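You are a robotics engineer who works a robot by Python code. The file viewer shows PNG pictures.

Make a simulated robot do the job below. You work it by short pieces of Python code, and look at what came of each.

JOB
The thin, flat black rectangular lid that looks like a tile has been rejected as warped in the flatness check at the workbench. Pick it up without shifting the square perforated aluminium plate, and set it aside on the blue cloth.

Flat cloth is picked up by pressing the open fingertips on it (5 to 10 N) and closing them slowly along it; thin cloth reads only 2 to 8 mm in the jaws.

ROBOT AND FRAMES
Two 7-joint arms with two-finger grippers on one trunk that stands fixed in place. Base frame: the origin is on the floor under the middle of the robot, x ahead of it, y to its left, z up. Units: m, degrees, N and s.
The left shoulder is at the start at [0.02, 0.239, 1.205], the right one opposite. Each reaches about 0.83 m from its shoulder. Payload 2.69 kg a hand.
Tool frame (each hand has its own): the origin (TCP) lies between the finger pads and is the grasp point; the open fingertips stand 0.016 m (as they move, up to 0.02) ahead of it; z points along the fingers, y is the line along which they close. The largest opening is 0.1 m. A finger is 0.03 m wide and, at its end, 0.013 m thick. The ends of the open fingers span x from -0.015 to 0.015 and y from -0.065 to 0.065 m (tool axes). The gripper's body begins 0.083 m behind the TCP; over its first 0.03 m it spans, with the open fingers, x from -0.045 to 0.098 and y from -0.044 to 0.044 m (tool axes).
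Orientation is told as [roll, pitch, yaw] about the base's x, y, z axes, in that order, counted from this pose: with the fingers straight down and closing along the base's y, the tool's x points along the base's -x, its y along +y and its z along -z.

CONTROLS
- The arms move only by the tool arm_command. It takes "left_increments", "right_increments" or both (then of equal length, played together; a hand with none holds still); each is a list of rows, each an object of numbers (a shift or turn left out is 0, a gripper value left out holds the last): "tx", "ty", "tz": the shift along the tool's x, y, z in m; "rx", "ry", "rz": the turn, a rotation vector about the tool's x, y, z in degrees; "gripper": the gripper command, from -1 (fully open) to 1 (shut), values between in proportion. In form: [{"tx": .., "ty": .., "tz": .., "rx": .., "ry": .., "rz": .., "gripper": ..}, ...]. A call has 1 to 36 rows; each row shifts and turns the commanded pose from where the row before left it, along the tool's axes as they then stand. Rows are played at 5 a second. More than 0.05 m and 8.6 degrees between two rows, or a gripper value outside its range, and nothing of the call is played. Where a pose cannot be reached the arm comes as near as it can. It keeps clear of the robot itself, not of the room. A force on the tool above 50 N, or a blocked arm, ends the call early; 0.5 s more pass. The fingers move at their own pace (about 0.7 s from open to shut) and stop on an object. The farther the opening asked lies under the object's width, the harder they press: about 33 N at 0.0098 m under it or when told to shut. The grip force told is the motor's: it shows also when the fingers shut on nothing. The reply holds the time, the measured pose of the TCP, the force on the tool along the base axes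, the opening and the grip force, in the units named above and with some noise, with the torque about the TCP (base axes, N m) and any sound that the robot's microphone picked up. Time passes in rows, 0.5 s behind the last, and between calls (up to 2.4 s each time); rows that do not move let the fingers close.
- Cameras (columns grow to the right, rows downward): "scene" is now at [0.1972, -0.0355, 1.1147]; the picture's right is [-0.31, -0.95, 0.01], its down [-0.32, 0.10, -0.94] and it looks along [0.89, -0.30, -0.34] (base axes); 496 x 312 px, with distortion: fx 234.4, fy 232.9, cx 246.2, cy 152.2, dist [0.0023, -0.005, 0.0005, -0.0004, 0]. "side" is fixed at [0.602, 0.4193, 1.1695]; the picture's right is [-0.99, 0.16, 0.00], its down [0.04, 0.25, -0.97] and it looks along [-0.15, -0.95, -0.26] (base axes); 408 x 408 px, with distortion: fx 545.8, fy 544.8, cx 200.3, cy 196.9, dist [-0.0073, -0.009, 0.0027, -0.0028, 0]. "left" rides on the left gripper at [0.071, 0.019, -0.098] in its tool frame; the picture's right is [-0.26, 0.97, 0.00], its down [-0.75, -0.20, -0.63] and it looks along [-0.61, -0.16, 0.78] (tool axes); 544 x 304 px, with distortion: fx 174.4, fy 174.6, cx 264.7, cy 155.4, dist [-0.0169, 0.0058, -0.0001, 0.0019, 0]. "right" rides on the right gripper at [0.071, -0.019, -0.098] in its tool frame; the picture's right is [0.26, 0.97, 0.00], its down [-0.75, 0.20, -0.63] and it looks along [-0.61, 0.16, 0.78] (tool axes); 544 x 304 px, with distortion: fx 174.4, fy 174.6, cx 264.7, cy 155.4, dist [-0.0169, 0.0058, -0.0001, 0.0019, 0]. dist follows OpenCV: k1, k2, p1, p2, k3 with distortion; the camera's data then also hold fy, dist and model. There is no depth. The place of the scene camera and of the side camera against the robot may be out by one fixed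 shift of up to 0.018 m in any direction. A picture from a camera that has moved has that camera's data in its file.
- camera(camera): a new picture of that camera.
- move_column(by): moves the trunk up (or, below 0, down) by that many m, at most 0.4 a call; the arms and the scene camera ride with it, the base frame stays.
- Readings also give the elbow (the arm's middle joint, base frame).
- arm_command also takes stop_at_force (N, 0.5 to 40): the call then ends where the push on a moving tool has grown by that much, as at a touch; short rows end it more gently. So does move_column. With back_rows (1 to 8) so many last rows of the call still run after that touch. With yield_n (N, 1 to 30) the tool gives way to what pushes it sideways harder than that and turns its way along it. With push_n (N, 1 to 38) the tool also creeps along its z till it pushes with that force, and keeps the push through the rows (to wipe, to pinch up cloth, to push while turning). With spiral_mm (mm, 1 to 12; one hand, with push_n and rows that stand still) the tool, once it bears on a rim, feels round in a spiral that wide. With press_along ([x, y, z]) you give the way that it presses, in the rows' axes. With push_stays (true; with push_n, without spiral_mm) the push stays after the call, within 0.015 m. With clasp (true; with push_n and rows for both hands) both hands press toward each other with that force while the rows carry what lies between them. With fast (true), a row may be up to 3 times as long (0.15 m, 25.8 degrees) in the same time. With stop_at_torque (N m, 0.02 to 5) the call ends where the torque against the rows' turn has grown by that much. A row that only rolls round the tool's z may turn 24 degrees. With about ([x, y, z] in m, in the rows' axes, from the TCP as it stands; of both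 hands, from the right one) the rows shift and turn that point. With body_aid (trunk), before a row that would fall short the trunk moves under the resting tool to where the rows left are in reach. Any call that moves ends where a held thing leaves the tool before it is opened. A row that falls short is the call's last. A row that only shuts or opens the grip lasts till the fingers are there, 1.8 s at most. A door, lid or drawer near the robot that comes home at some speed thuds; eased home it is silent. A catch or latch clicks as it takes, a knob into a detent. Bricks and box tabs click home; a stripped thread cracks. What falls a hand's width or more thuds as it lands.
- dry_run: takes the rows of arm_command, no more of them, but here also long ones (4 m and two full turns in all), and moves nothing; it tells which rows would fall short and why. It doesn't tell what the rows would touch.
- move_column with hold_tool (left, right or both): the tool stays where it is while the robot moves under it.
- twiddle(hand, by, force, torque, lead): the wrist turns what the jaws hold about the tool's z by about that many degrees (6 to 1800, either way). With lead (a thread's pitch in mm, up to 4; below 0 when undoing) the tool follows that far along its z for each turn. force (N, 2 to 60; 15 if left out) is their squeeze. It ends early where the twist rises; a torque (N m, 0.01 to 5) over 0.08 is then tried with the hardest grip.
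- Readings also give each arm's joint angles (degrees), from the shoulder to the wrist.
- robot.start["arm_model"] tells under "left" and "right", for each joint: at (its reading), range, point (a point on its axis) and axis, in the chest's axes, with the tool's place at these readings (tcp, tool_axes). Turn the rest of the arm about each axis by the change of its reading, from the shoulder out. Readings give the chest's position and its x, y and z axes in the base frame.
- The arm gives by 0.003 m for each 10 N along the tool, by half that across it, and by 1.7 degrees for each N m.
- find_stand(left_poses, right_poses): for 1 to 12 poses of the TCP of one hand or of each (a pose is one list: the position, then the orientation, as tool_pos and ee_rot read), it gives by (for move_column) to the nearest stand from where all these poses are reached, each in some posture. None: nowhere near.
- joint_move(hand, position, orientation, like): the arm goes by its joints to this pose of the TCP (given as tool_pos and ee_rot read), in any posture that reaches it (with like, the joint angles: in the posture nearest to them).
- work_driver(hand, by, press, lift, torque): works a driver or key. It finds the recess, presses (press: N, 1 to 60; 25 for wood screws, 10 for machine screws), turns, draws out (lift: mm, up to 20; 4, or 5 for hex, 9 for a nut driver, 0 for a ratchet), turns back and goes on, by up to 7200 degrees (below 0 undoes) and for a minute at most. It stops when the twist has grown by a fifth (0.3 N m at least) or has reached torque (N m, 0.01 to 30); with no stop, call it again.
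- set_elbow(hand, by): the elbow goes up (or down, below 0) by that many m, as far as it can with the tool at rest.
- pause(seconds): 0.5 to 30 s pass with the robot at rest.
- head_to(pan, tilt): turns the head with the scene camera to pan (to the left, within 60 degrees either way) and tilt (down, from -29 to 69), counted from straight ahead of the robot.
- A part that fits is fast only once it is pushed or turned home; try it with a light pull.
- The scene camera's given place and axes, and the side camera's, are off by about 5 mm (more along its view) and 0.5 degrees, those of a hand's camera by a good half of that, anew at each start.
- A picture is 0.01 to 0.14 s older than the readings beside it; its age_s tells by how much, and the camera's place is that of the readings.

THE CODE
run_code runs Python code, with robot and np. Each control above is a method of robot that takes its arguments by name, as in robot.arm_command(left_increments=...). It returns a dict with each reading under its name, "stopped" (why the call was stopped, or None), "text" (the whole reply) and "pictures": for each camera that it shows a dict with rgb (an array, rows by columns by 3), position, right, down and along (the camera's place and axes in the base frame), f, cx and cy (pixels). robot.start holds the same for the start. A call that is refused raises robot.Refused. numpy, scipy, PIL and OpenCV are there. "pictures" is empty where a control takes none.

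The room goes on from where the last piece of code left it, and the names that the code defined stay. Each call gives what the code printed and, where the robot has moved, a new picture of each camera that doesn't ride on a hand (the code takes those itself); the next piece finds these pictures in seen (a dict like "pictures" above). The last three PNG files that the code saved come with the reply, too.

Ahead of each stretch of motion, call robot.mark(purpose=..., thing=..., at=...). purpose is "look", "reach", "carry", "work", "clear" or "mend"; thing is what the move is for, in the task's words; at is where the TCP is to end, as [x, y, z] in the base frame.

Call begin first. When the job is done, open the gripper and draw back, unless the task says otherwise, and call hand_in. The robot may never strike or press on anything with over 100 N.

Request:
begin()

```text
The code runs in /workdir/runs/start0.
time_s: 0.0
left_tool_pos: [0.3576, -0.0671, 1.0763]
left_ee_rot: [0.1, 0.1, 0.0]
left_ft_force: [0.7, -1.1, -0.7]
left_torque: [-0.02, 0.02, -0.01]
left_finger_gap: 0.0999
left_grasp_force: 0.1
left_joint angles: [114.8, 3.0, 79.8, 98.9, 112.6, 78.4, -88.6]
left_elbow: [0.3183, 0.2274, 1.3351]
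right_tool_pos: [0.2718, -0.3872, 1.1402]
right_ee_rot: [0.2, 0.9, -0.1]
right_ft_force: [-1.1, -0.5, 0.5]
right_torque: [-0.03, 0.01, 0.01]
right_finger_gap: 0.0999
right_grasp_force: 0.0
right_joint angles: [171.9, -9.2, -39.9, 130.9, 16.3, -49.9, -49.9]
right_elbow: [0.0863, -0.2018, 1.5185]
trunk travel left (down, up): [-0.432, 0.258]
chest position: [0.0211, -0.0006, 1.2056]
chest axes: [[0.9999, -0.0002, -0.0172], [0.0002, 1.0, 0.0], [0.0172, 0.0, 0.9999]]
head pan, tilt: [-18.2, 18.8]
at 0 s; pictures: scene, side
```

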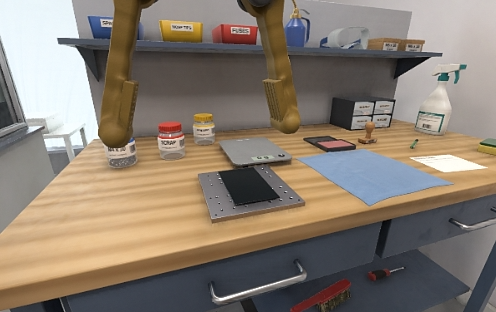

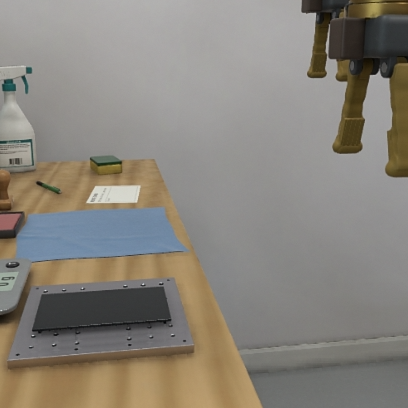

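```python
from PIL import Image
import cv2, json
P={}
for c in ['scene','side','left','right']:
    r=robot.camera(camera=c)
    P[c]=r['pictures'][c]
    print(c,{k:v for k,v in P[c].items() if k!='rgb'})
print(robot.start.keys())
print(robot.start['arm_model'])
def save(p,name,box=None,s=3):
    im=Image.fromarray(p['rgb'].astype(np.uint8))
    if box: im=im.crop(box)
    im=im.resize((im.width*s,im.height*s),Image.BICUBIC); im.save(name)
save(P['scene'],'a.png',(180,130,330,240),7)
save(P['side'],'b.png',(0,260,220,380),5)
save(P['left'],'c.png',None,2)
```

```text
scene {'position': array([ 0.1972, -0.0355,  1.1147]), 'right': array([-0.3118, -0.9501,  0.0053]), 'down': array([-0.3223,  0.1005, -0.9413]), 'along': array([ 0.8938, -0.2952, -0.3376]), 'f': 234.4, 'cx': 246.2, 'cy': 152.2, 'fy': 232.9, 'dist': array([ 0.0023, -0.005 ,  0.0005, -0.0004,  0.    ]), 'model': 'radial', 'age_s': 0.118}
side {'position': array([0.602 , 0.4193, 1.1695]), 'right': array([-0.9873,  0.1592,  0.    ]), 'down': array([ 0.0407,  0.2526, -0.9667]), 'along': array([-0.1539, -0.9544, -0.2559]), 'f': 545.8, 'cx': 200.3, 'cy': 196.9, 'fy': 544.8, 'dist': array([-0.0073, -0.009 ,  0.0027, -0.0028,  0.    ]), 'model': 'radial', 'age_s': 0.105}
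left {'position': array([ 0.2878, -0.0488,  1.1758]), 'right': array([0.2583, 0.966 , 0.0015]), 'down': array([ 0.7502, -0.2016,  0.6297]), 'along': array([ 0.6086, -0.1615, -0.7768]), 'f': 174.4, 'cx': 264.7, 'cy': 155.4, 'fy': 174.6, 'dist': array([-0.0169,  0.0058, -0.0001,  0.0019,  0.    ]), 'model': 'radial', 'age_s': 0.105}
right {'position': array([ 0.2044, -0.4062,  1.2398]), 'right': array([-0.2573,  0.9663,  0.008 ]), 'down': array([0.7599, 0.1972, 0.6195]), 'along': array([ 0.5971,  0.1655, -0.785 ]), 'f': 174.4, 'cx': 264.7, 'cy': 155.4, 'fy': 174.6, 'dist': array([-0.0169,  0.0058, -0.0001,  0.0019,  0.    ]), 'model': 'radial', 'age_s': 0.113}
dict_keys(['stopped', 'text', 'time_s', 'left_tool_pos', 'left_ee_rot', 'left_ft_force', 'left_torque', 'left_finger_gap', 'left_grasp_force', 'left_joint angles', 'left_elbow', 'right_tool_pos', 'right_ee_rot', 'right_ft_force', 'right_torque', 'right_finger_gap', 'right_grasp_force', 'right_joint angles', 'right_elbow', 'trunk travel left (down, up)', 'chest position', 'chest axes', 'head pan, tilt', 'pictures', 'arm_model'])
{'left': {'at': [114.79, 3.01, 79.81, 98.94, 112.65, 78.43, -88.59], 'range': [[-66.0, 170.0], [-23.0, 147.0], [-147.0, 147.0], [2.0, 144.0], [-164.0, 164.0], [-115.0, 115.0], [-172.0, 172.0]], 'point': [[-0.0008, 0.1698, 0.0004], [-0.0008, 0.2389, 0.0004], [0.0862, 0.2439, 0.0424], [0.2928, 0.2267, 0.1364], [0.318, 0.1305, 0.1292], [0.3144, -0.0676, 0.0882], [0.3162, -0.0675, 0.0332]], 'axis': [[0.0, -1.0, 0.0], [-0.4349, 0.0, 0.9005], [-0.8992, -0.0526, -0.4343], [0.4196, 0.1766, -0.8903], [0.0177, 0.9791, 0.2025], [0.9991, -0.025, 0.0335], [-0.0335, -0.0013, 0.9994]], 'slides': [False, False, False, False, False, False, False], 'tcp': [0.3212, -0.0674, -0.1167], 'tool_axes': [[-0.9994, 0.0003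, -0.0335], [0.0003, 1.0, 0.0013], [0.0335, 0.0013, -0.9994]]}, 'right': {'at': [171.91, -9.16, -39.89, 130.89, 16.32, -49.88, -49.91], 'range': [[-66.0, 170.0], [-23.0, 147.0], [-147.0, 147.0], [2.0, 144.0], [-164.0, 164.0], [-115.0, 115.0], [-172.0, 172.0]], 'point': [[-0.0008, -0.1697, 0.0004], [-0.0008, -0.2388, 0.0004], [0.011, -0.2234, 0.0952], [0.0615, -0.2061, 0.3165], [0.1273, -0.2703, 0.2779], [0.2295, -0.3883, 0.1491], [0.2306, -0.3881, 0.0941]], 'axis': [[0.0, -1.0, 0.0], [0.9923, 0.0, -0.1236], [0.122, 0.1593, 0.9797], [0.6213, 0.7575, -0.2005], [0.5052, -0.5829, -0.6364], [-0.7646, -0.6443, -0.0169], [0.0195, 0.0031, -0.9998]], 'slides': [False, False, False, False, False, False, False], 'tcp': [0.2335, -0.3877, -0.0559], 'tool_axes': [[-0.9998, -0.0004, -0.0195], [-0.0004, 1.0, 0.0031], [0.0195, 0.0031, -0.9998]]}}
at 0 s; pictures: a.png, b.png, c.png
```

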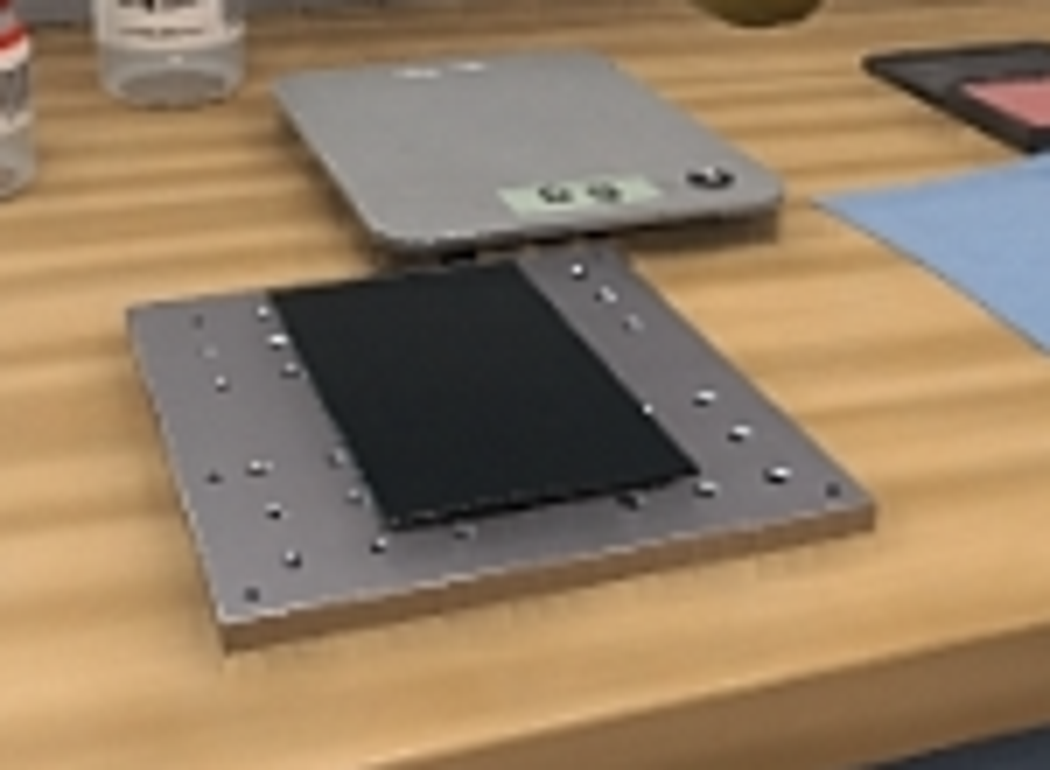

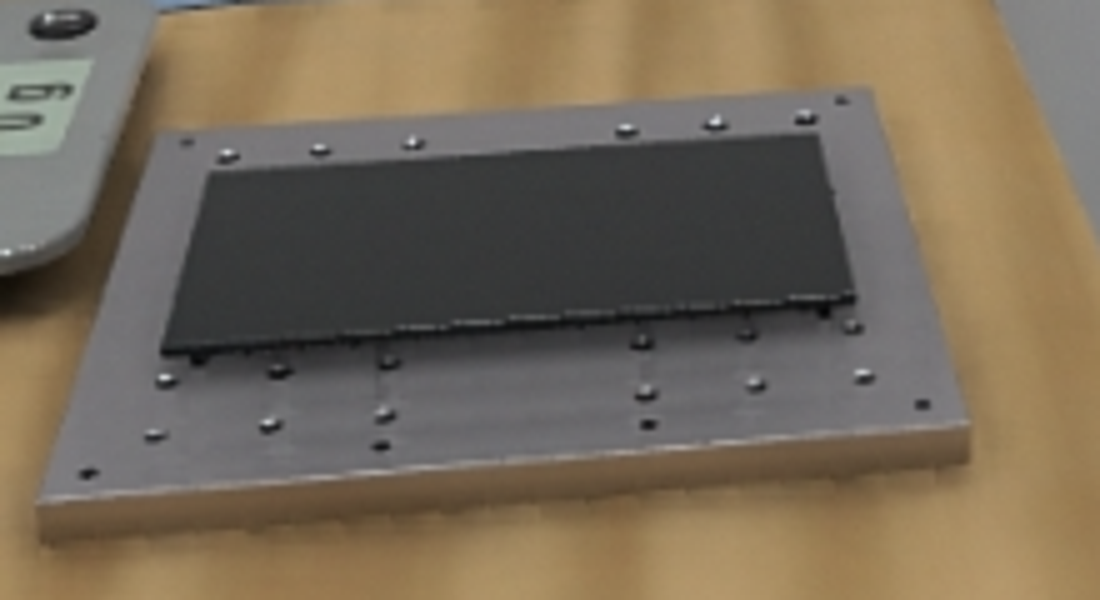

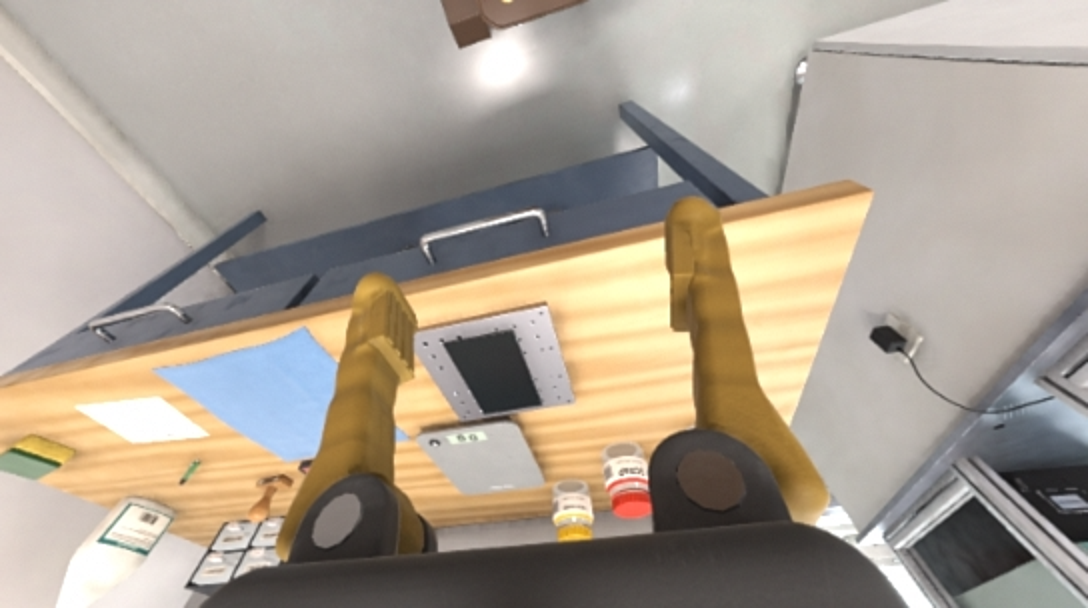

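```python
save(P['left'],'a.png',(195,140,305,220),10)
save(P['right'],'b.png',None,2)
save(P['side'],'c.png',(10,310,110,375),11)
```

```text
at 0 s; pictures: a.png, b.png, c.png
```

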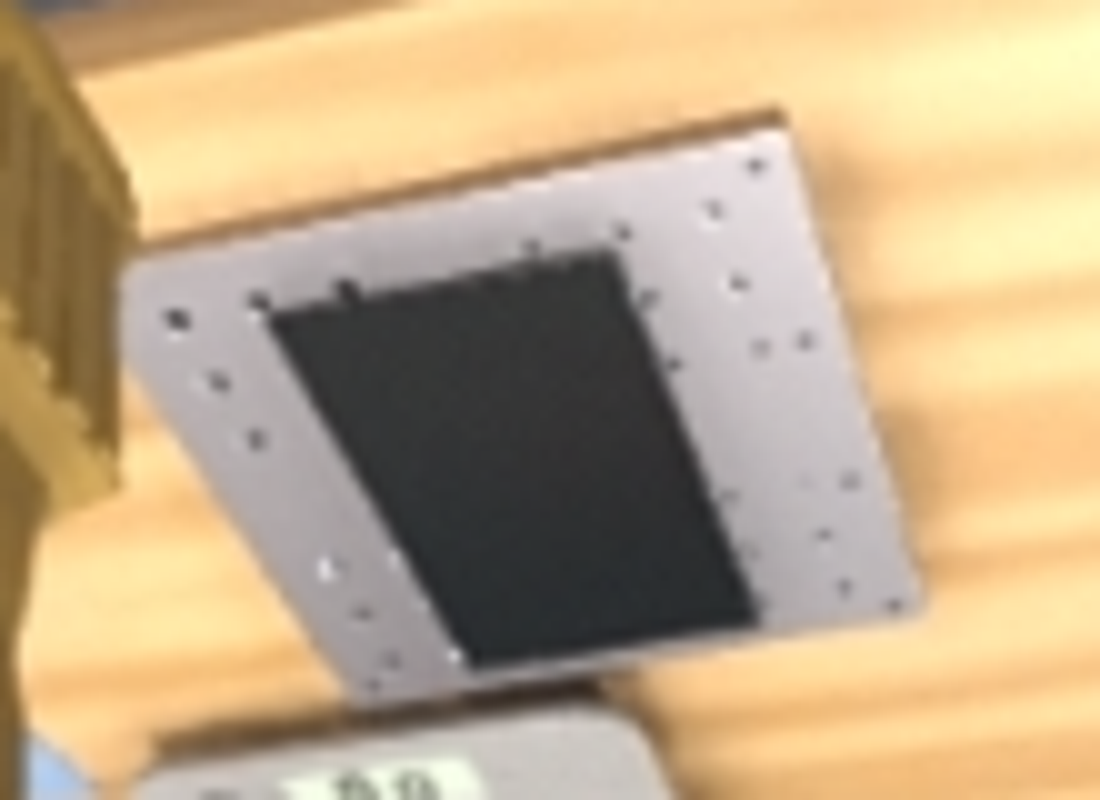

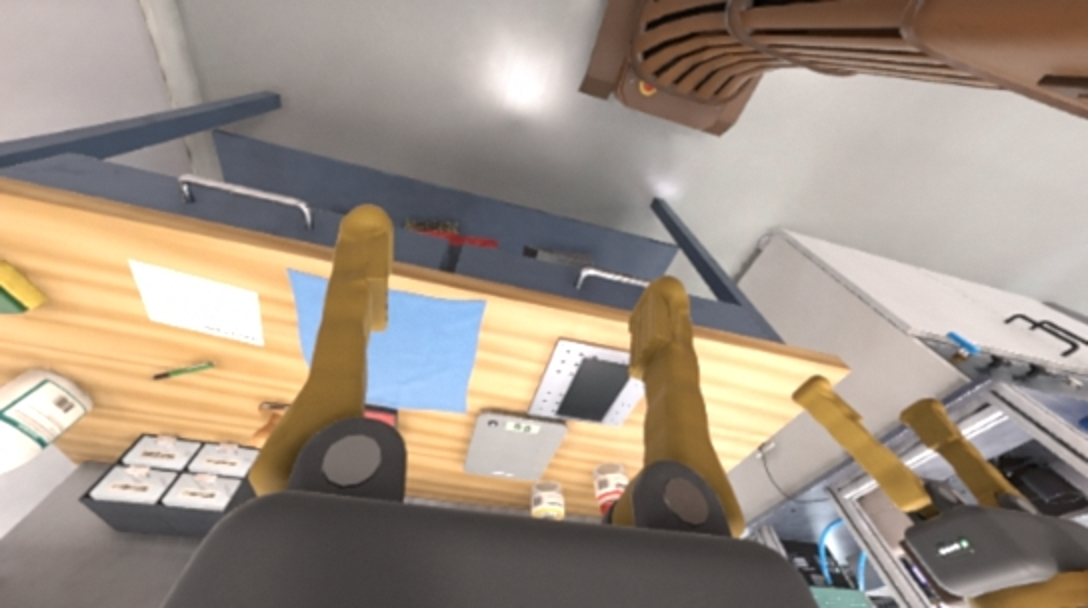

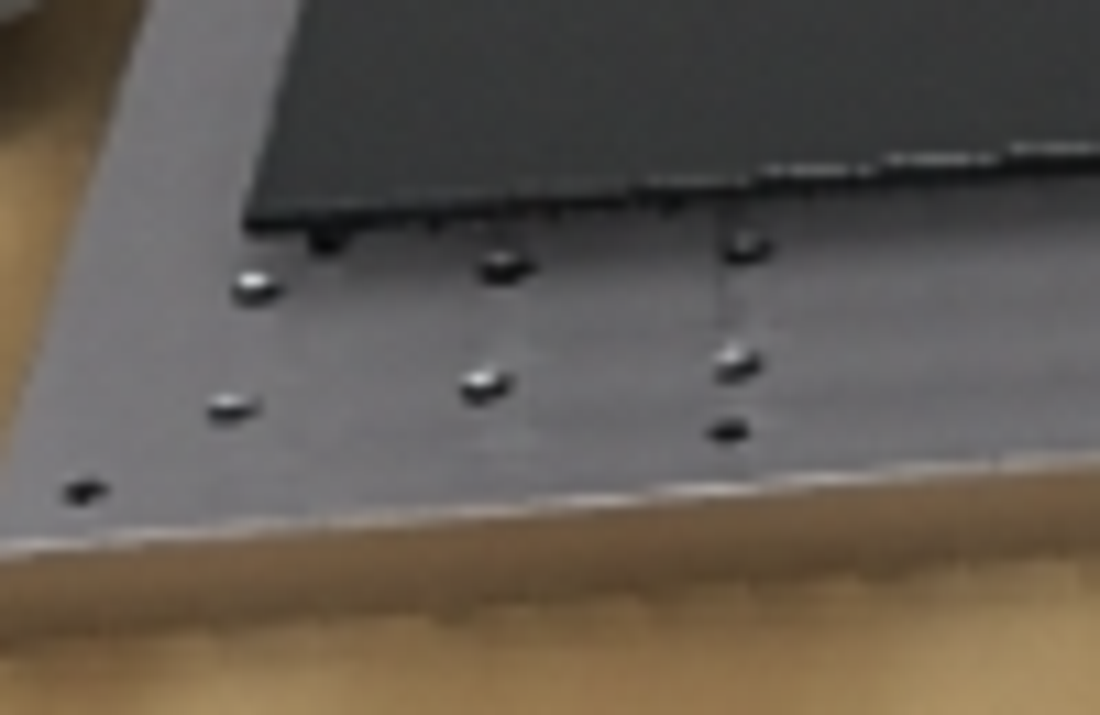

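```python
from scipy.spatial.transform import Rotation as Rot
from scipy.optimize import least_squares
def Kof(p): return np.array([[p['f'],0,p['cx']],[0,p['fy'],p['cy']],[0,0,1.]])
def Rof(p):
    R=np.array([p['right'],p['down'],p['along']]).T
    u,s,v=np.linalg.svd(R); return u@v
def ray(p,uv):
    n=cv2.undistortPoints(np.array([[uv]],float),Kof(p),np.array(p['dist']))[0,0]
    d=Rof(p)@np.array([n[0],n[1],1]); return np.array(p['position']),d/np.linalg.norm(d)
def proj(p,X,dr=None,dt=None):
    X=np.atleast_2d(X).astype(float); R=Rof(p); t=np.array(p['position'])
    if dr is not None: R=Rot.from_rotvec(dr).as_matrix()@R; t=t+dt
    Xc=(X-t)@R
    return cv2.projectPoints(Xc,np.zeros(3),np.zeros(3),Kof(p),np.array(p['dist']))[0][:,0]
def tri(obs):
    A=np.zeros((3,3));b=np.zeros(3)
    for p,uv in obs:
        o,d=ray(p,uv);M=np.eye(3)-np.outer(d,d);A+=M;b+=M@o
    X=np.linalg.solve(A,b)
    return X,[np.round(proj(p,X)[0]-uv,1) for p,uv in obs]
def onz(p,uv,z):
    o,d=ray(p,uv);return o+d*(z-o[2])/d[2]
def un(o,s,d): return {k:np.array([o[0]+v[0]/s-.5,o[1]+v[1]/s-.5]) for k,v in d.items()}
O={}
O['scene']=un((180,130),7,dict(pNL=(222,622),pNR=(874,503),pFL=(127,311),bNL=(226,653),bNR=(874,528),NL=(390,522),NR=(699,468),FL=(267,292),FR=(515,260)))
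O['side']=un((0,260),5,dict(pNL=(970,422),pFL=(38,503),pFR=(158,131),pNR=(872,87),bNL=(969,462),NL=(856,294),FL=(162,347),FR=(209,172),NR=(819,133)))
O['left']=un((195,140),10,dict(pNL=(787,126),pNR=(125,267),pFL=(926,612),pFR=(362,708),NL=(617,252),NR=(266,319),FL=(762,625),FR=(468,671),bNL=(780,104)))
for k in ['pNL','pNR','pFL','pFR','bNL','NL','NR','FL','FR']:
    X,e=tri([(P[c],O[c][k]) for c in O if k in O[c]]);print(k,X.round(4),e)
save(P['right'],'a.png',(255,160,330,220),12)
save(P['scene'],'b.png',(280,125,470,225),6)
save(P['side'],'c.png',(0,180,220,280),5)
```

```text
pNL [ 0.5258 -0.0878  0.8751] [array([2.5, 2.2]), array([ 1.4, -0.4]), array([2.1, 2. ])]
pNR [ 0.5258 -0.2567  0.8765] [array([-1.3,  1.8]), array([2.2, 1.5]), array([-1.4,  2.7])]
pFL [ 0.7127 -0.0896  0.8725] [array([2.1, 1.8]), array([1.9, 0.5]), array([1.9, 2.1])]
pFR [ 0.7138 -0.271   0.8699] [array([1.4, 2.4]), array([-0.3,  1.2])]
bNL [ 0.5262 -0.0887  0.8657] [array([2.7, 2.2]), array([ 1.1, -0.8]), array([2.2, 1.8])]
NL [ 0.5448 -0.1336  0.8826] [array([1.8, 1.9]), array([ 1.2, -0.3]), array([1.5, 1.8])]
NR [ 0.5445 -0.2202  0.8829] [array([1.7, 1.9]), array([ 1.4, -0.1]), array([1.4, 2.1])]
FL [ 0.694  -0.1341  0.8816] [array([2. , 1.8]), array([1.7, 0.3]), array([1.9, 2.1])]
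FR [ 0.6941 -0.2224  0.8817] [array([1.8, 1.8]), array([1.7, 0.5]), array([1.6, 2.3])]
at 0 s; pictures: a.png, b.png, c.png
```

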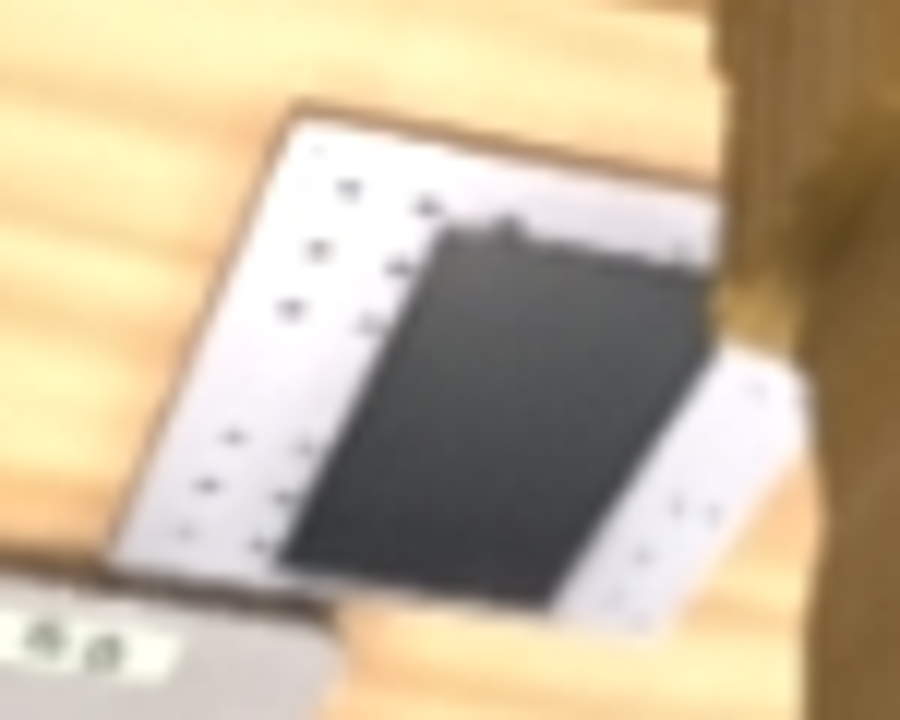

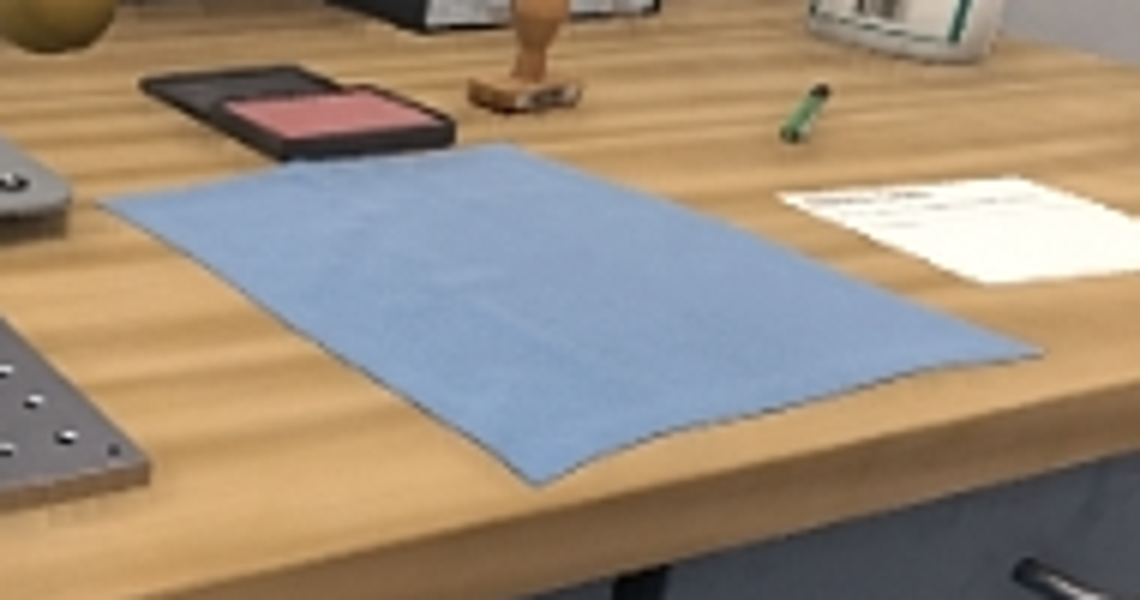

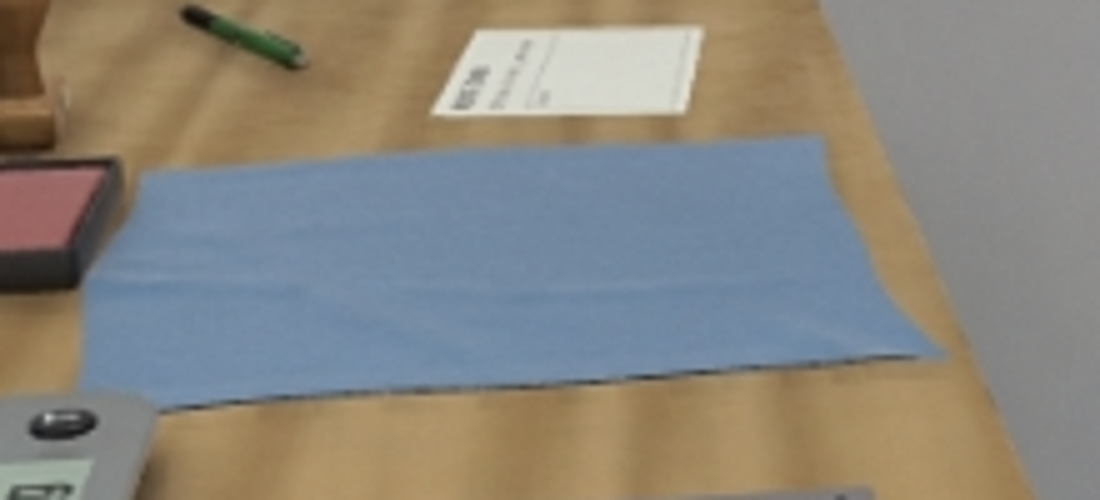

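```python
O['right']=un((255,160),12,dict(pNR=(297,120),pFR=(106,567),pFL=(652,640),NR=(440,226),FR=(277,568),FL=(552,610)))
O['scene'].update(un((280,125),6,dict(cNL=(537,488),cNR=(1046,353),cFL=(96,203),cFR=(507,144))))
O['side'].update(un((0,180),5,dict(cNL=(948,355),cNR=(822,135),cFR=(142,174))))
O['right'].update(un((0,0),2,dict(cNL=(487,301),cNR=(287,268),cFL=(466,412))))
O['left'].update(un((0,0),2,dict(cNL=(305,327),cNR=(153,369))))
del O['left']['pNR']
def BA(O,P,sig):
    cams=list(O); keys=sorted({k for c in O for k in O[c] if sum(k in O[d] for d in O)>1})
    X0=np.array([tri([(P[c],O[c][k]) for c in O if k in O[c]])[0] for k in keys])
    def f(v):
        X=v[:X0.size].reshape(-1,3);C=v[X0.size:].reshape(-1,6);r=[]
        for i,c in enumerate(cams):
            ks=[k for k in keys if k in O[c]]
            r+=list(((proj(P[c],X[[keys.index(k) for k in ks]],C[i,:3],C[i,3:])-np.array([O[c][k] for k in ks]))/np.array([[1. if k[0]=='c' else .4] for k in ks])).ravel())
            r+=list(C[i,:3]/np.radians(sig[c][0]))+list(C[i,3:]/sig[c][1])
        for g in (['NL','NR','FL','FR'],['pNL','pNR','pFL','pFR']):
            z=X[[keys.index(k) for k in g],2]; r+=list((z-z.mean())/.0005)
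        return np.array(r)
    s=least_squares(f,np.r_[X0.ravel(),np.zeros(6*len(cams))],loss='soft_l1',x_scale=.01)
    X=s.x[:X0.size].reshape(-1,3);C=s.x[X0.size:].reshape(-1,6)
    return dict(zip(keys,X)),dict(zip(cams,C)),s
sig=dict(scene=(.5,.01),side=(.5,.01),left=(.3,.003),right=(.3,.003))
X,C,s=BA(O,P,sig)
for k in X: print(k,X[k].round(4))
for c in C: print(c,np.degrees(C[c][:3]).round(2),C[c][3:].round(4))
print(s.cost)
for a,b in [('NL','NR'),('FL','FR'),('NL','FL'),('NR','FR'),('pNL','pNR'),('pFL','pFR'),('pNL','pFL'),('pNR','pFR')]: print(a,b,np.linalg.norm(X[a]-X[b]))
for h in ['left','right']:
    print(h,robot.find_stand(**{h+'_poses':[[.62,-.178,.89,0,0,0],[.62,-.178,.96,0,0,0],[.61,-.48,.88,0,0,0],[.61,-.48,.96,0,0,0]]})['text'])
```

```text
FL [ 0.6983 -0.1367  0.8716]
FR [ 0.6987 -0.2253  0.8715]
NL [ 0.5493 -0.1373  0.8714]
NR [ 0.5493 -0.2252  0.8713]
bNL [ 0.5306 -0.0917  0.8545]
cFL [ 0.7548 -0.3769  0.8547]
cFR [ 0.7727 -0.6414  0.8529]
cNL [ 0.4927 -0.3875  0.8552]
cNR [ 0.5069 -0.6469  0.8544]
pFL [ 0.7168 -0.0918  0.8632]
pFR [ 0.7173 -0.2694  0.8639]
pNL [ 0.5304 -0.0911  0.8639]
pNR [ 0.5307 -0.2691  0.8636]
scene [0.02 0.09 0.07] [ 0.0005 -0.0069 -0.0126]
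side [ 0.18  0.04 -0.04] [ 0.0035 -0.0053 -0.0097]
left [ 0.11 -0.03  0.25] [ 0.0017  0.0003 -0.0004]
right [ 0.15 -0.04 -0.04] [-0.0023  0.0007  0.002 ]
9.961329016947557
NL NR 0.08787612560170167
FL FR 0.0886437724148722
NL FL 0.1490314341855735
NR FR 0.14933396673209423
pNL pNR 0.177995072644296
pFL pFR 0.17768101953216892
pNL pFL 0.18645315881335298
pNR pFR 0.18657395458725606
left by: None
right by: None
at 0 s; pictures: scene, side
```

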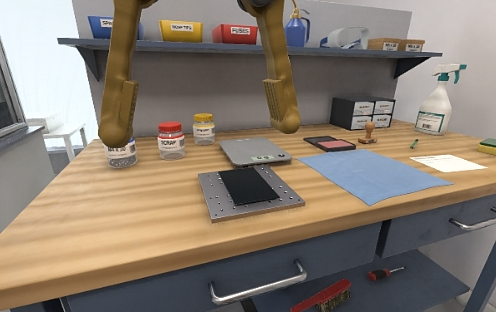

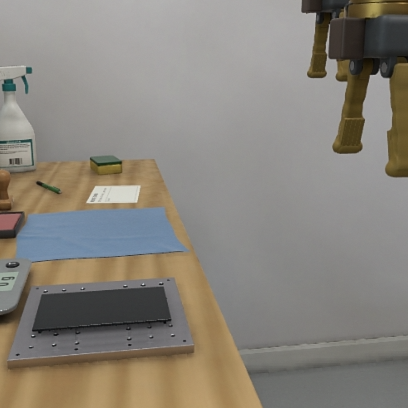

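```python
for pos in ([.624,-.181,.882],[.624,-.181,.95],[.62,-.49,.872],[.62,-.49,.95]):
    for ori in ([0,0,0],[0,0,180],[0,-10,0],[0,-20,0],[0,-30,0]):
        r=robot.find_stand(right_poses=[pos+ori])
        print(pos,ori,r['text'])
```

```text
[0.624, -0.181, 0.882] [0, 0, 0] by: None
[0.624, -0.181, 0.882] [0, 0, 180] by: None
[0.624, -0.181, 0.882] [0, -10, 0] by: -0.1
[0.624, -0.181, 0.882] [0, -20, 0] by: -0.1
[0.624, -0.181, 0.882] [0, -30, 0] by: -0.1
[0.624, -0.181, 0.95] [0, 0, 0] by: None
[0.624, -0.181, 0.95] [0, 0, 180] by: None
[0.624, -0.181, 0.95] [0, -10, 0] by: 0.0
[0.624, -0.181, 0.95] [0, -20, 0] by: 0.0
[0.624, -0.181, 0.95] [0, -30, 0] by: -0.1
[0.62, -0.49, 0.872] [0, 0, 0] by: None
[0.62, -0.49, 0.872] [0, 0, 180] by: None
[0.62, -0.49, 0.872] [0, -10, 0] by: None
[0.62, -0.49, 0.872] [0, -20, 0] by: -0.1
[0.62, -0.49, 0.872] [0, -30, 0] by: -0.1
[0.62, -0.49, 0.95] [0, 0, 0] by: None
[0.62, -0.49, 0.95] [0, 0, 180] by: None
[0.62, -0.49, 0.95] [0, -10, 0] by: None
[0.62, -0.49, 0.95] [0, -20, 0] by: 0.0
[0.62, -0.49, 0.95] [0, -30, 0] by: 0.0
at 0 s; pictures: scene, side
```

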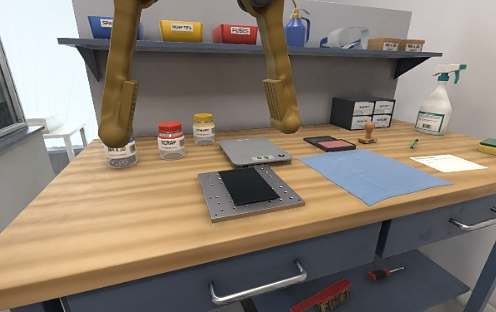

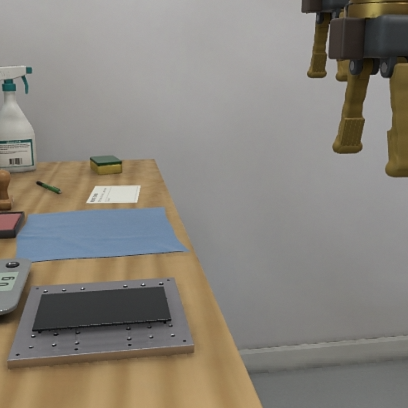

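```python
save(P['side'],'a.png',(295,40,408,190),7)
save(P['scene'],'b.png',(85,60,315,160),5)
save(P['right'],'c.png',(150,90,370,220),5)
```

```text
at 0 s; pictures: a.png, b.png, c.png
```

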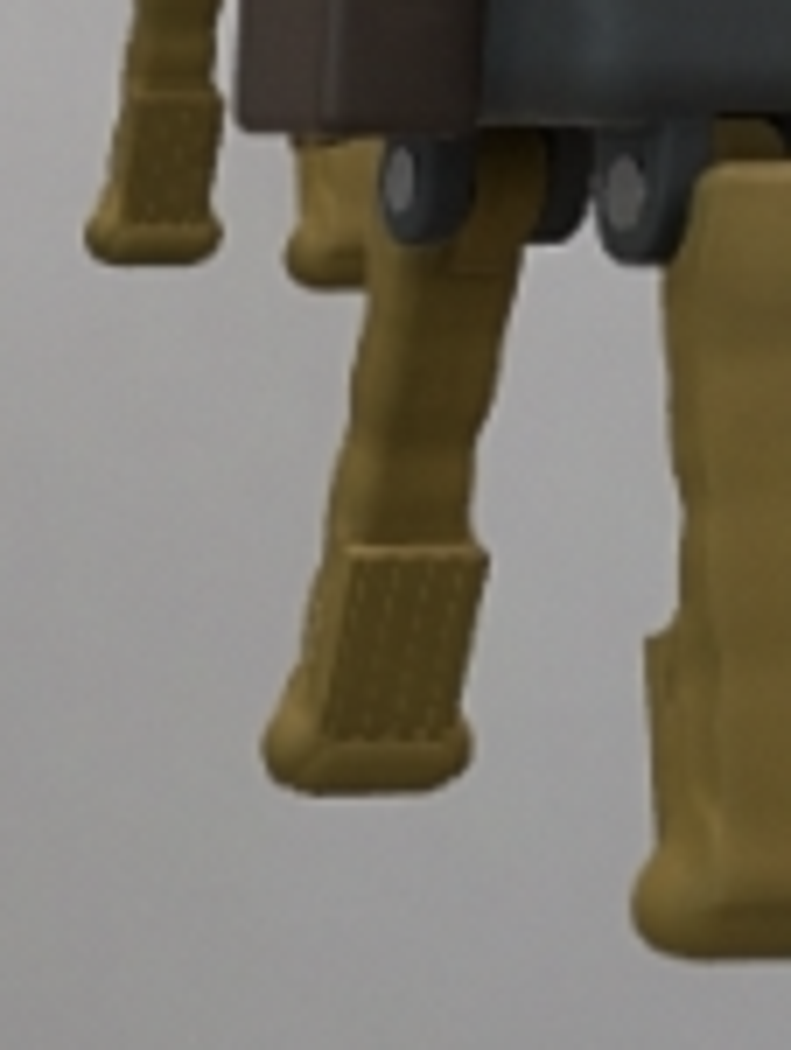

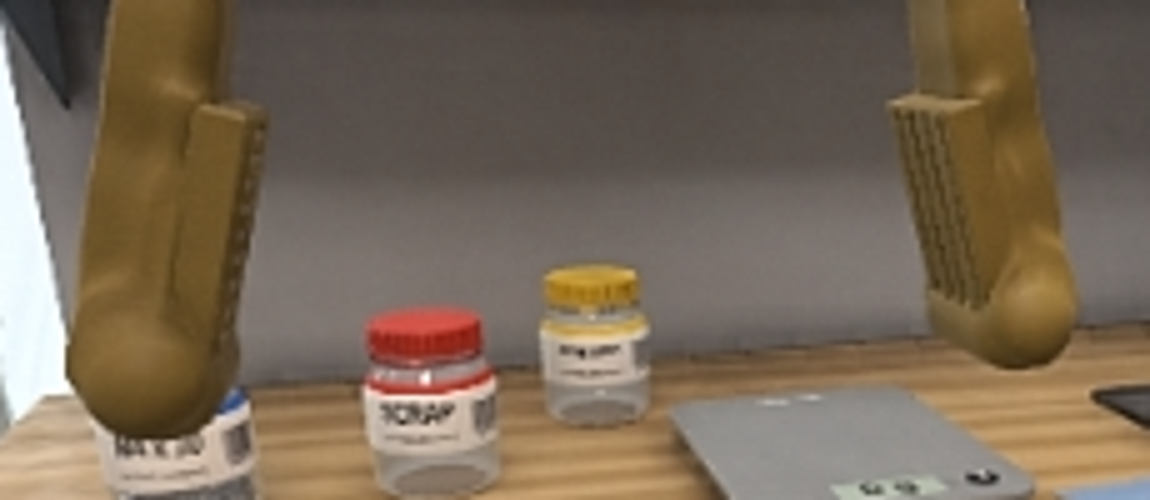

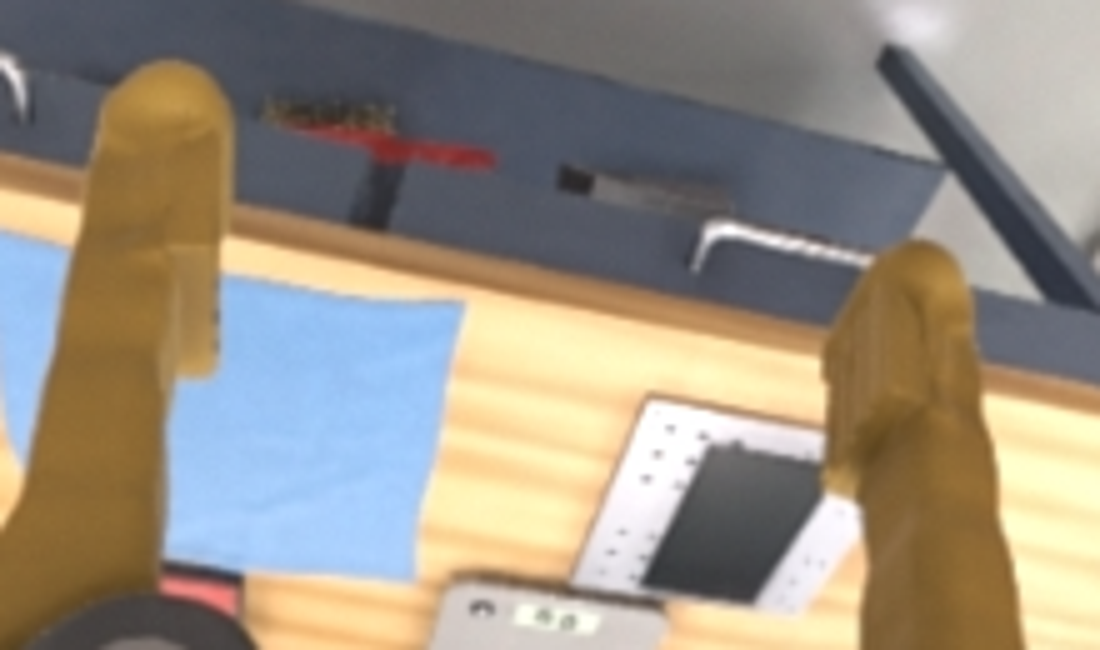

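```python
from PIL import ImageDraw
R0=np.diag([-1.,1,-1])
def Rtool(e): return Rot.from_euler('xyz',e,degrees=True).as_matrix()@R0
def eul(R): return Rot.from_matrix(R@R0.T).as_euler('xyz',degrees=True)
st=robot.camera(camera='side'); print(st['text'])
def overlay(p,pts,name,box,s,c=None):
    im=Image.fromarray(p['rgb'].astype(np.uint8)).crop(box);im=im.resize((im.width*s,im.height*s),Image.BICUBIC);d=ImageDraw.Draw(im)
    uv=proj(p,pts) if c is None else proj(p,pts,c[:3],c[3:])
    for u,v in uv:
        x=(u+.5-box[0])*s;y=(v+.5-box[1])*s;d.ellipse((x-3,y-3,x+3,y+3),fill='red')
    im.save(name)
pts=[]
for h in ['left','right']:
    t=np.array(robot.start[h+'_tool_pos']);R=Rtool(robot.start[h+'_ee_rot'])
    for x in (-.015,.015):
        for y in (-.065,-.05,.05,.065):
            for z in (0,.016): pts.append(t+R@[x,y,z])
overlay(P['side'],np.array(pts),'a.png',(295,40,408,190),7,C['side'])
overlay(P['scene'],np.array(pts[:16]),'b.png',(85,60,315,160),5,C['scene'])
overlay(P['right'],np.array(pts[16:]),'c.png',(150,90,370,220),5)
for pos in ([.624,-.181,.882],[.60,-.46,.872],[.59,-.46,.872],[.62,-.48,.872]):
    for pit in (-4,-6,-8,-10,-12,-15):
        r=robot.find_stand(right_poses=[pos+[0,pit,0]])
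        print(pos,pit,r['text'])
```

```text
taken
[0.624, -0.181, 0.882] -4 by: None
[0.624, -0.181, 0.882] -6 by: -0.1
[0.624, -0.181, 0.882] -8 by: -0.1
[0.624, -0.181, 0.882] -10 by: -0.1
[0.624, -0.181, 0.882] -12 by: -0.1
[0.624, -0.181, 0.882] -15 by: -0.1
[0.6, -0.46, 0.872] -4 by: None
[0.6, -0.46, 0.872] -6 by: None
[0.6, -0.46, 0.872] -8 by: None
[0.6, -0.46, 0.872] -10 by: -0.1
[0.6, -0.46, 0.872] -12 by: -0.1
[0.6, -0.46, 0.872] -15 by: -0.1
[0.59, -0.46, 0.872] -4 by: None
[0.59, -0.46, 0.872] -6 by: None
[0.59, -0.46, 0.872] -8 by: -0.1
[0.59, -0.46, 0.872] -10 by: -0.1
[0.59, -0.46, 0.872] -12 by: -0.1
[0.59, -0.46, 0.872] -15 by: -0.1
[0.62, -0.48, 0.872] -4 by: None
[0.62, -0.48, 0.872] -6 by: None
[0.62, -0.48, 0.872] -8 by: None
[0.62, -0.48, 0.872] -10 by: None
[0.62, -0.48, 0.872] -12 by: None
[0.62, -0.48, 0.872] -15 by: None
at 0 s; pictures: scene, side, a.png, b.png, c.png
```

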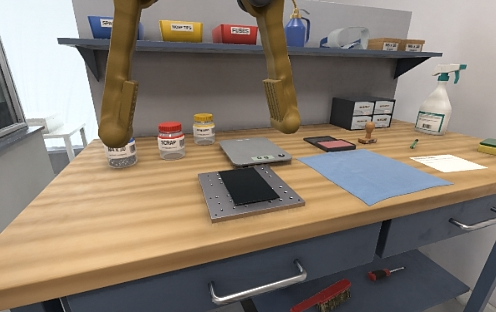

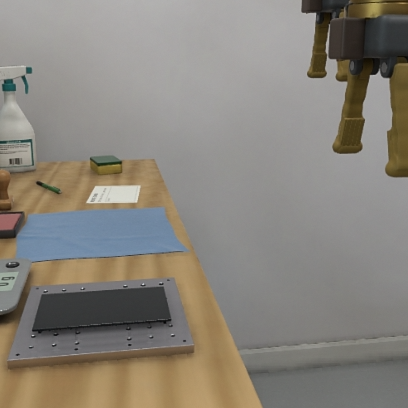

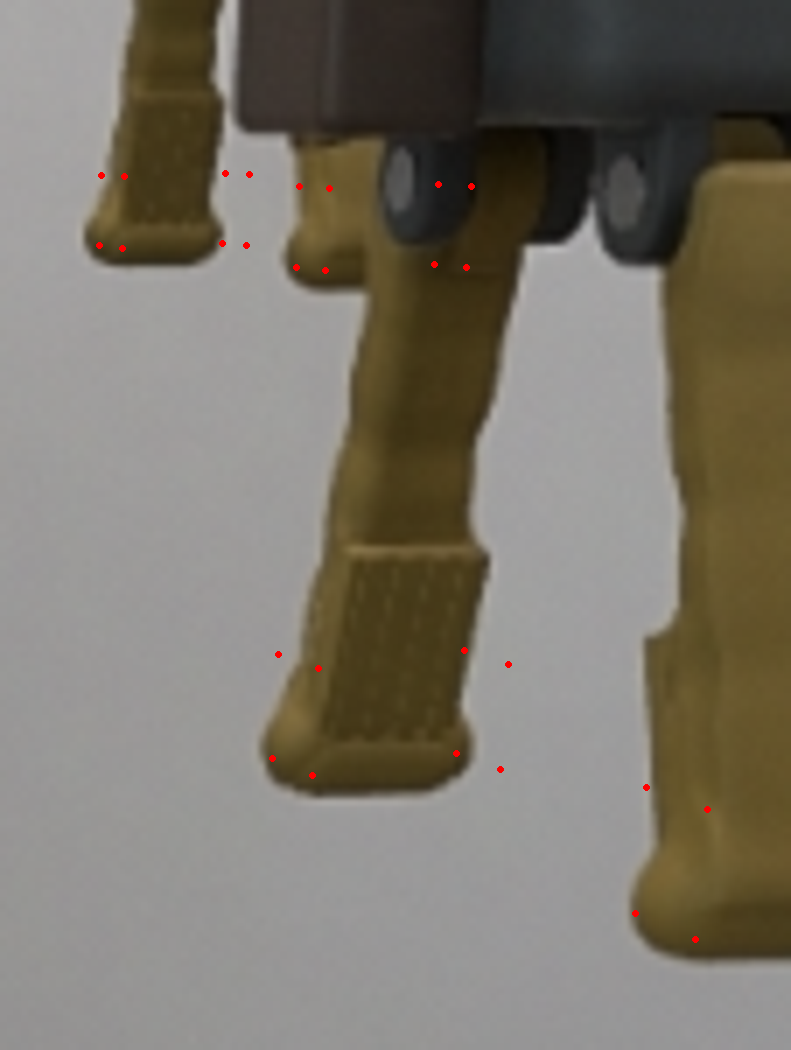

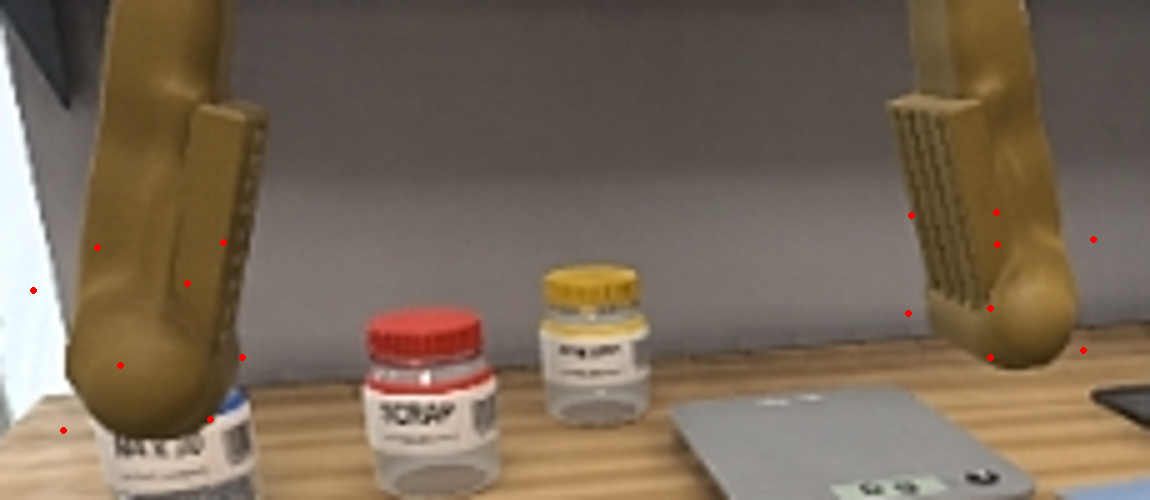

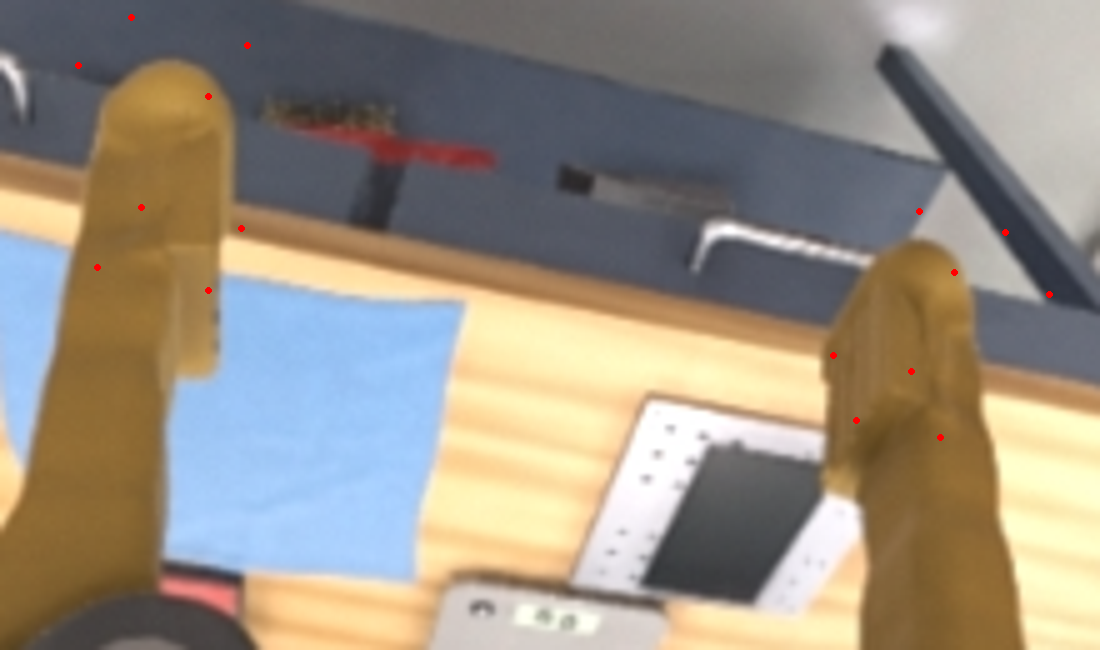

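```python
from scipy.spatial.transform import Slerp
def rows_from(p,R,poses,grip=None):
    rows=[]
    for i,(q,Q) in enumerate(poses):
        t=R.T@(q-p);w=Rot.from_matrix(R.T@Q).as_rotvec(degrees=True)
        row=dict(zip(['tx','ty','tz','rx','ry','rz'],map(float,np.r_[t,w])))
        if grip is not None: row['gripper']=float(grip[i] if np.ndim(grip) else grip)
        rows.append(row);p,R=q,Q
    return rows
def cur(r): return np.array(r['right_tool_pos']),Rtool(r['right_ee_rot'])
def corr(p,c):
    q=dict(p);R=Rot.from_rotvec(c[:3]).as_matrix()@Rof(p);q['right'],q['down'],q['along']=R.T;q['position']=np.array(p['position'])+c[3:];return q
sc=corr(P['side'],C['side'])
for uv in [(948,355),(905,315),(880,283),(860,235),(835,185),(822,135),(600,380),(300,398),(80,390),(85,280),(142,174)]:
    print(onz(sc,(uv[0]/5-.5,180+uv[1]/5-.5),.855).round(3))
robot.mark(purpose='reach',thing='black rectangular lid',at=[.272,-.387,1.03])
r=robot.move_column(by=-.11);print(r['text'])
p,R=cur(r)
for pit in (-10,-13,-16):
  for pl in ([.605,-.455],[.615,-.46]):
    Q=Rtool([0,pit,0])
    ps=[(np.array(a),Q) for a in ([.626,-.181,.93],[.626,-.181,.883],[.622,-.181,.94],pl+[.93],pl+[.874])]
    print(pit,pl,robot.dry_run(right_increments=rows_from(p,R,ps))['text'])
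```

```text
[ 0.493 -0.389  0.855]
[ 0.502 -0.428  0.855]
[ 0.506 -0.461  0.855]
[ 0.507 -0.514  0.855]
[ 0.51  -0.577  0.855]
[ 0.508 -0.646  0.855]
[ 0.602 -0.384  0.855]
[ 0.691 -0.384  0.855]
[ 0.758 -0.401  0.855]
[ 0.773 -0.507  0.855]
[ 0.771 -0.634  0.855]
time_s: 1.9
left_tool_pos: [0.3591, -0.0663, 0.9668]
left_ee_rot: [0.1, 0.1, 0.0]
left_ft_force: [0.1, 0.1, -0.4]
left_torque: [-0.02, -0.02, 0.01]
left_finger_gap: 0.0999
left_grasp_force: 0.1
left_joint angles: [114.8, 3.1, 79.8, 98.7, 112.7, 78.5, -89.0]
left_elbow: [0.3146, 0.2265, 1.2256]
right_tool_pos: [0.272, -0.3869, 1.0302]
right_ee_rot: [0.2, 0.9, -0.1]
right_ft_force: [-0.6, -0.3, -0.7]
right_torque: [0.01, -0.01, -0.03]
right_finger_gap: 0.0999
right_grasp_force: 0.0
right_joint angles: [171.9, -9.1, -39.5, 130.7, 16.2, -50.0, -49.4]
right_elbow: [0.0886, -0.2072, 1.4088]
trunk travel left (down, up): [-0.322, 0.368]
chest position: [0.0193, -0.0003, 1.0945]
chest axes: [[0.9999, -0.0001, -0.0171], [0.0001, 1.0, 0.0001], [0.0171, -0.0001, 0.9999]]
head pan, tilt: [-18.2, 18.8]
-10 [0.605, -0.455] every row is in reach
-10 [0.615, -0.46] every row is in reach
-13 [0.605, -0.455] every row is in reach
-13 [0.615, -0.46] every row is in reach
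-16 [0.605, -0.455] every row is in reach
-16 [0.615, -0.46] every row is in reach
at 2 s; pictures: scene, side
```

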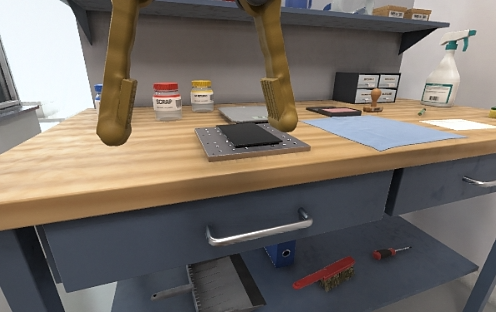

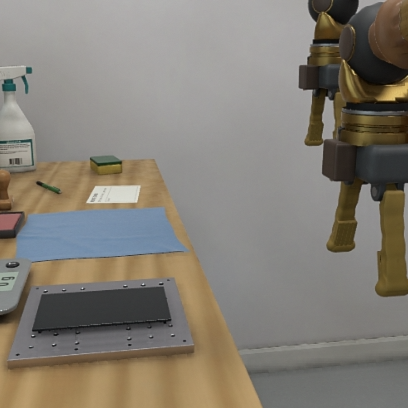

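```python
for pit in (0,-3,-5,-7,-10):
  for pl in ([.60,-.455],[.615,-.47],[.625,-.49]):
    Q=Rtool([0,pit,0])
    ps=[(np.array(a),Q) for a in ([.626,-.181,.93],[.626,-.181,.883],[.622,-.181,.94],pl+[.93],pl+[.874])]
    print(pit,pl,robot.dry_run(right_increments=rows_from(p,R,ps))['text'])
P1={c:robot.camera(camera=c)['pictures'][c] for c in ['scene','side','left','right']}
save(P1['scene'],'a.png',(185,110,320,170),8)
save(P1['left'],'b.png',(170,160,330,260),7)
save(P1['right'],'c.png',None,2)
```

```text
0 [0.6, -0.455] every row is in reach
0 [0.615, -0.47] right hand would fall short: row 4, 5 (row 4: the arm is stretched; short by 0.058 m and 0.0 degrees; no clear posture reaches the last pose from here; it does with the tool turned by [0.0, -30.0, 0.0] degrees about the base axes; with body_aid the robot looks for a place from which the rows are in reach)
0 [0.625, -0.49] right hand would fall short: row 4, 5 (row 4: the arm is stretched; short by 0.107 m and 0.0 degrees; no clear posture reaches the last pose from here; it does with the tool turned by [0.0, -30.0, 0.0] degrees about the base axes; with body_aid the robot looks for a place from which the rows are in reach)
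-3 [0.6, -0.455] every row is in reach
-3 [0.615, -0.47] right hand would fall short: row 4, 5 (row 4: the arm is stretched; short by 0.019 m and 0.0 degrees; no clear posture reaches the last pose from here; it does with the tool turned by [0.0, -15.0, 0.0] degrees about the base axes; with body_aid the robot looks for a place from which the rows are in reach)
-3 [0.625, -0.49] right hand would fall short: row 4, 5 (row 4: the arm is stretched; short by 0.066 m and 0.0 degrees; no clear posture reaches the last pose from here; it does with the tool turned by [0.0, -30.0, 0.0] degrees about the base axes; with body_aid the robot looks for a place from which the rows are in reach)
-5 [0.6, -0.455] every row is in reach
-5 [0.615, -0.47] every row is in reach
-5 [0.625, -0.49] right hand would fall short: row 4, 5 (row 4: the arm is stretched; short by 0.043 m and 0.0 degrees; no clear posture reaches the last pose from here; it does with the tool turned by [0.0, -30.0, 0.0] degrees about the base axes; with body_aid the robot looks for a place from which the rows are in reach)
-7 [0.6, -0.455] every row is in reach
-7 [0.615, -0.47] every row is in reach
-7 [0.625, -0.49] right hand would fall short: row 4, 5 (row 4: the arm is stretched; short by 0.025 m and 0.0 degrees; no clear posture reaches the last pose from here; it does with the tool turned by [0.0, -30.0, 0.0] degrees about the base axes; with body_aid the robot looks for a place from which the rows are in reach)
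-10 [0.6, -0.455] every row is in reach
-10 [0.615, -0.47] every row is in reach
-10 [0.625, -0.49] every row is in reach
at 2 s; pictures: scene, side, a.png, b.png, c.png
```

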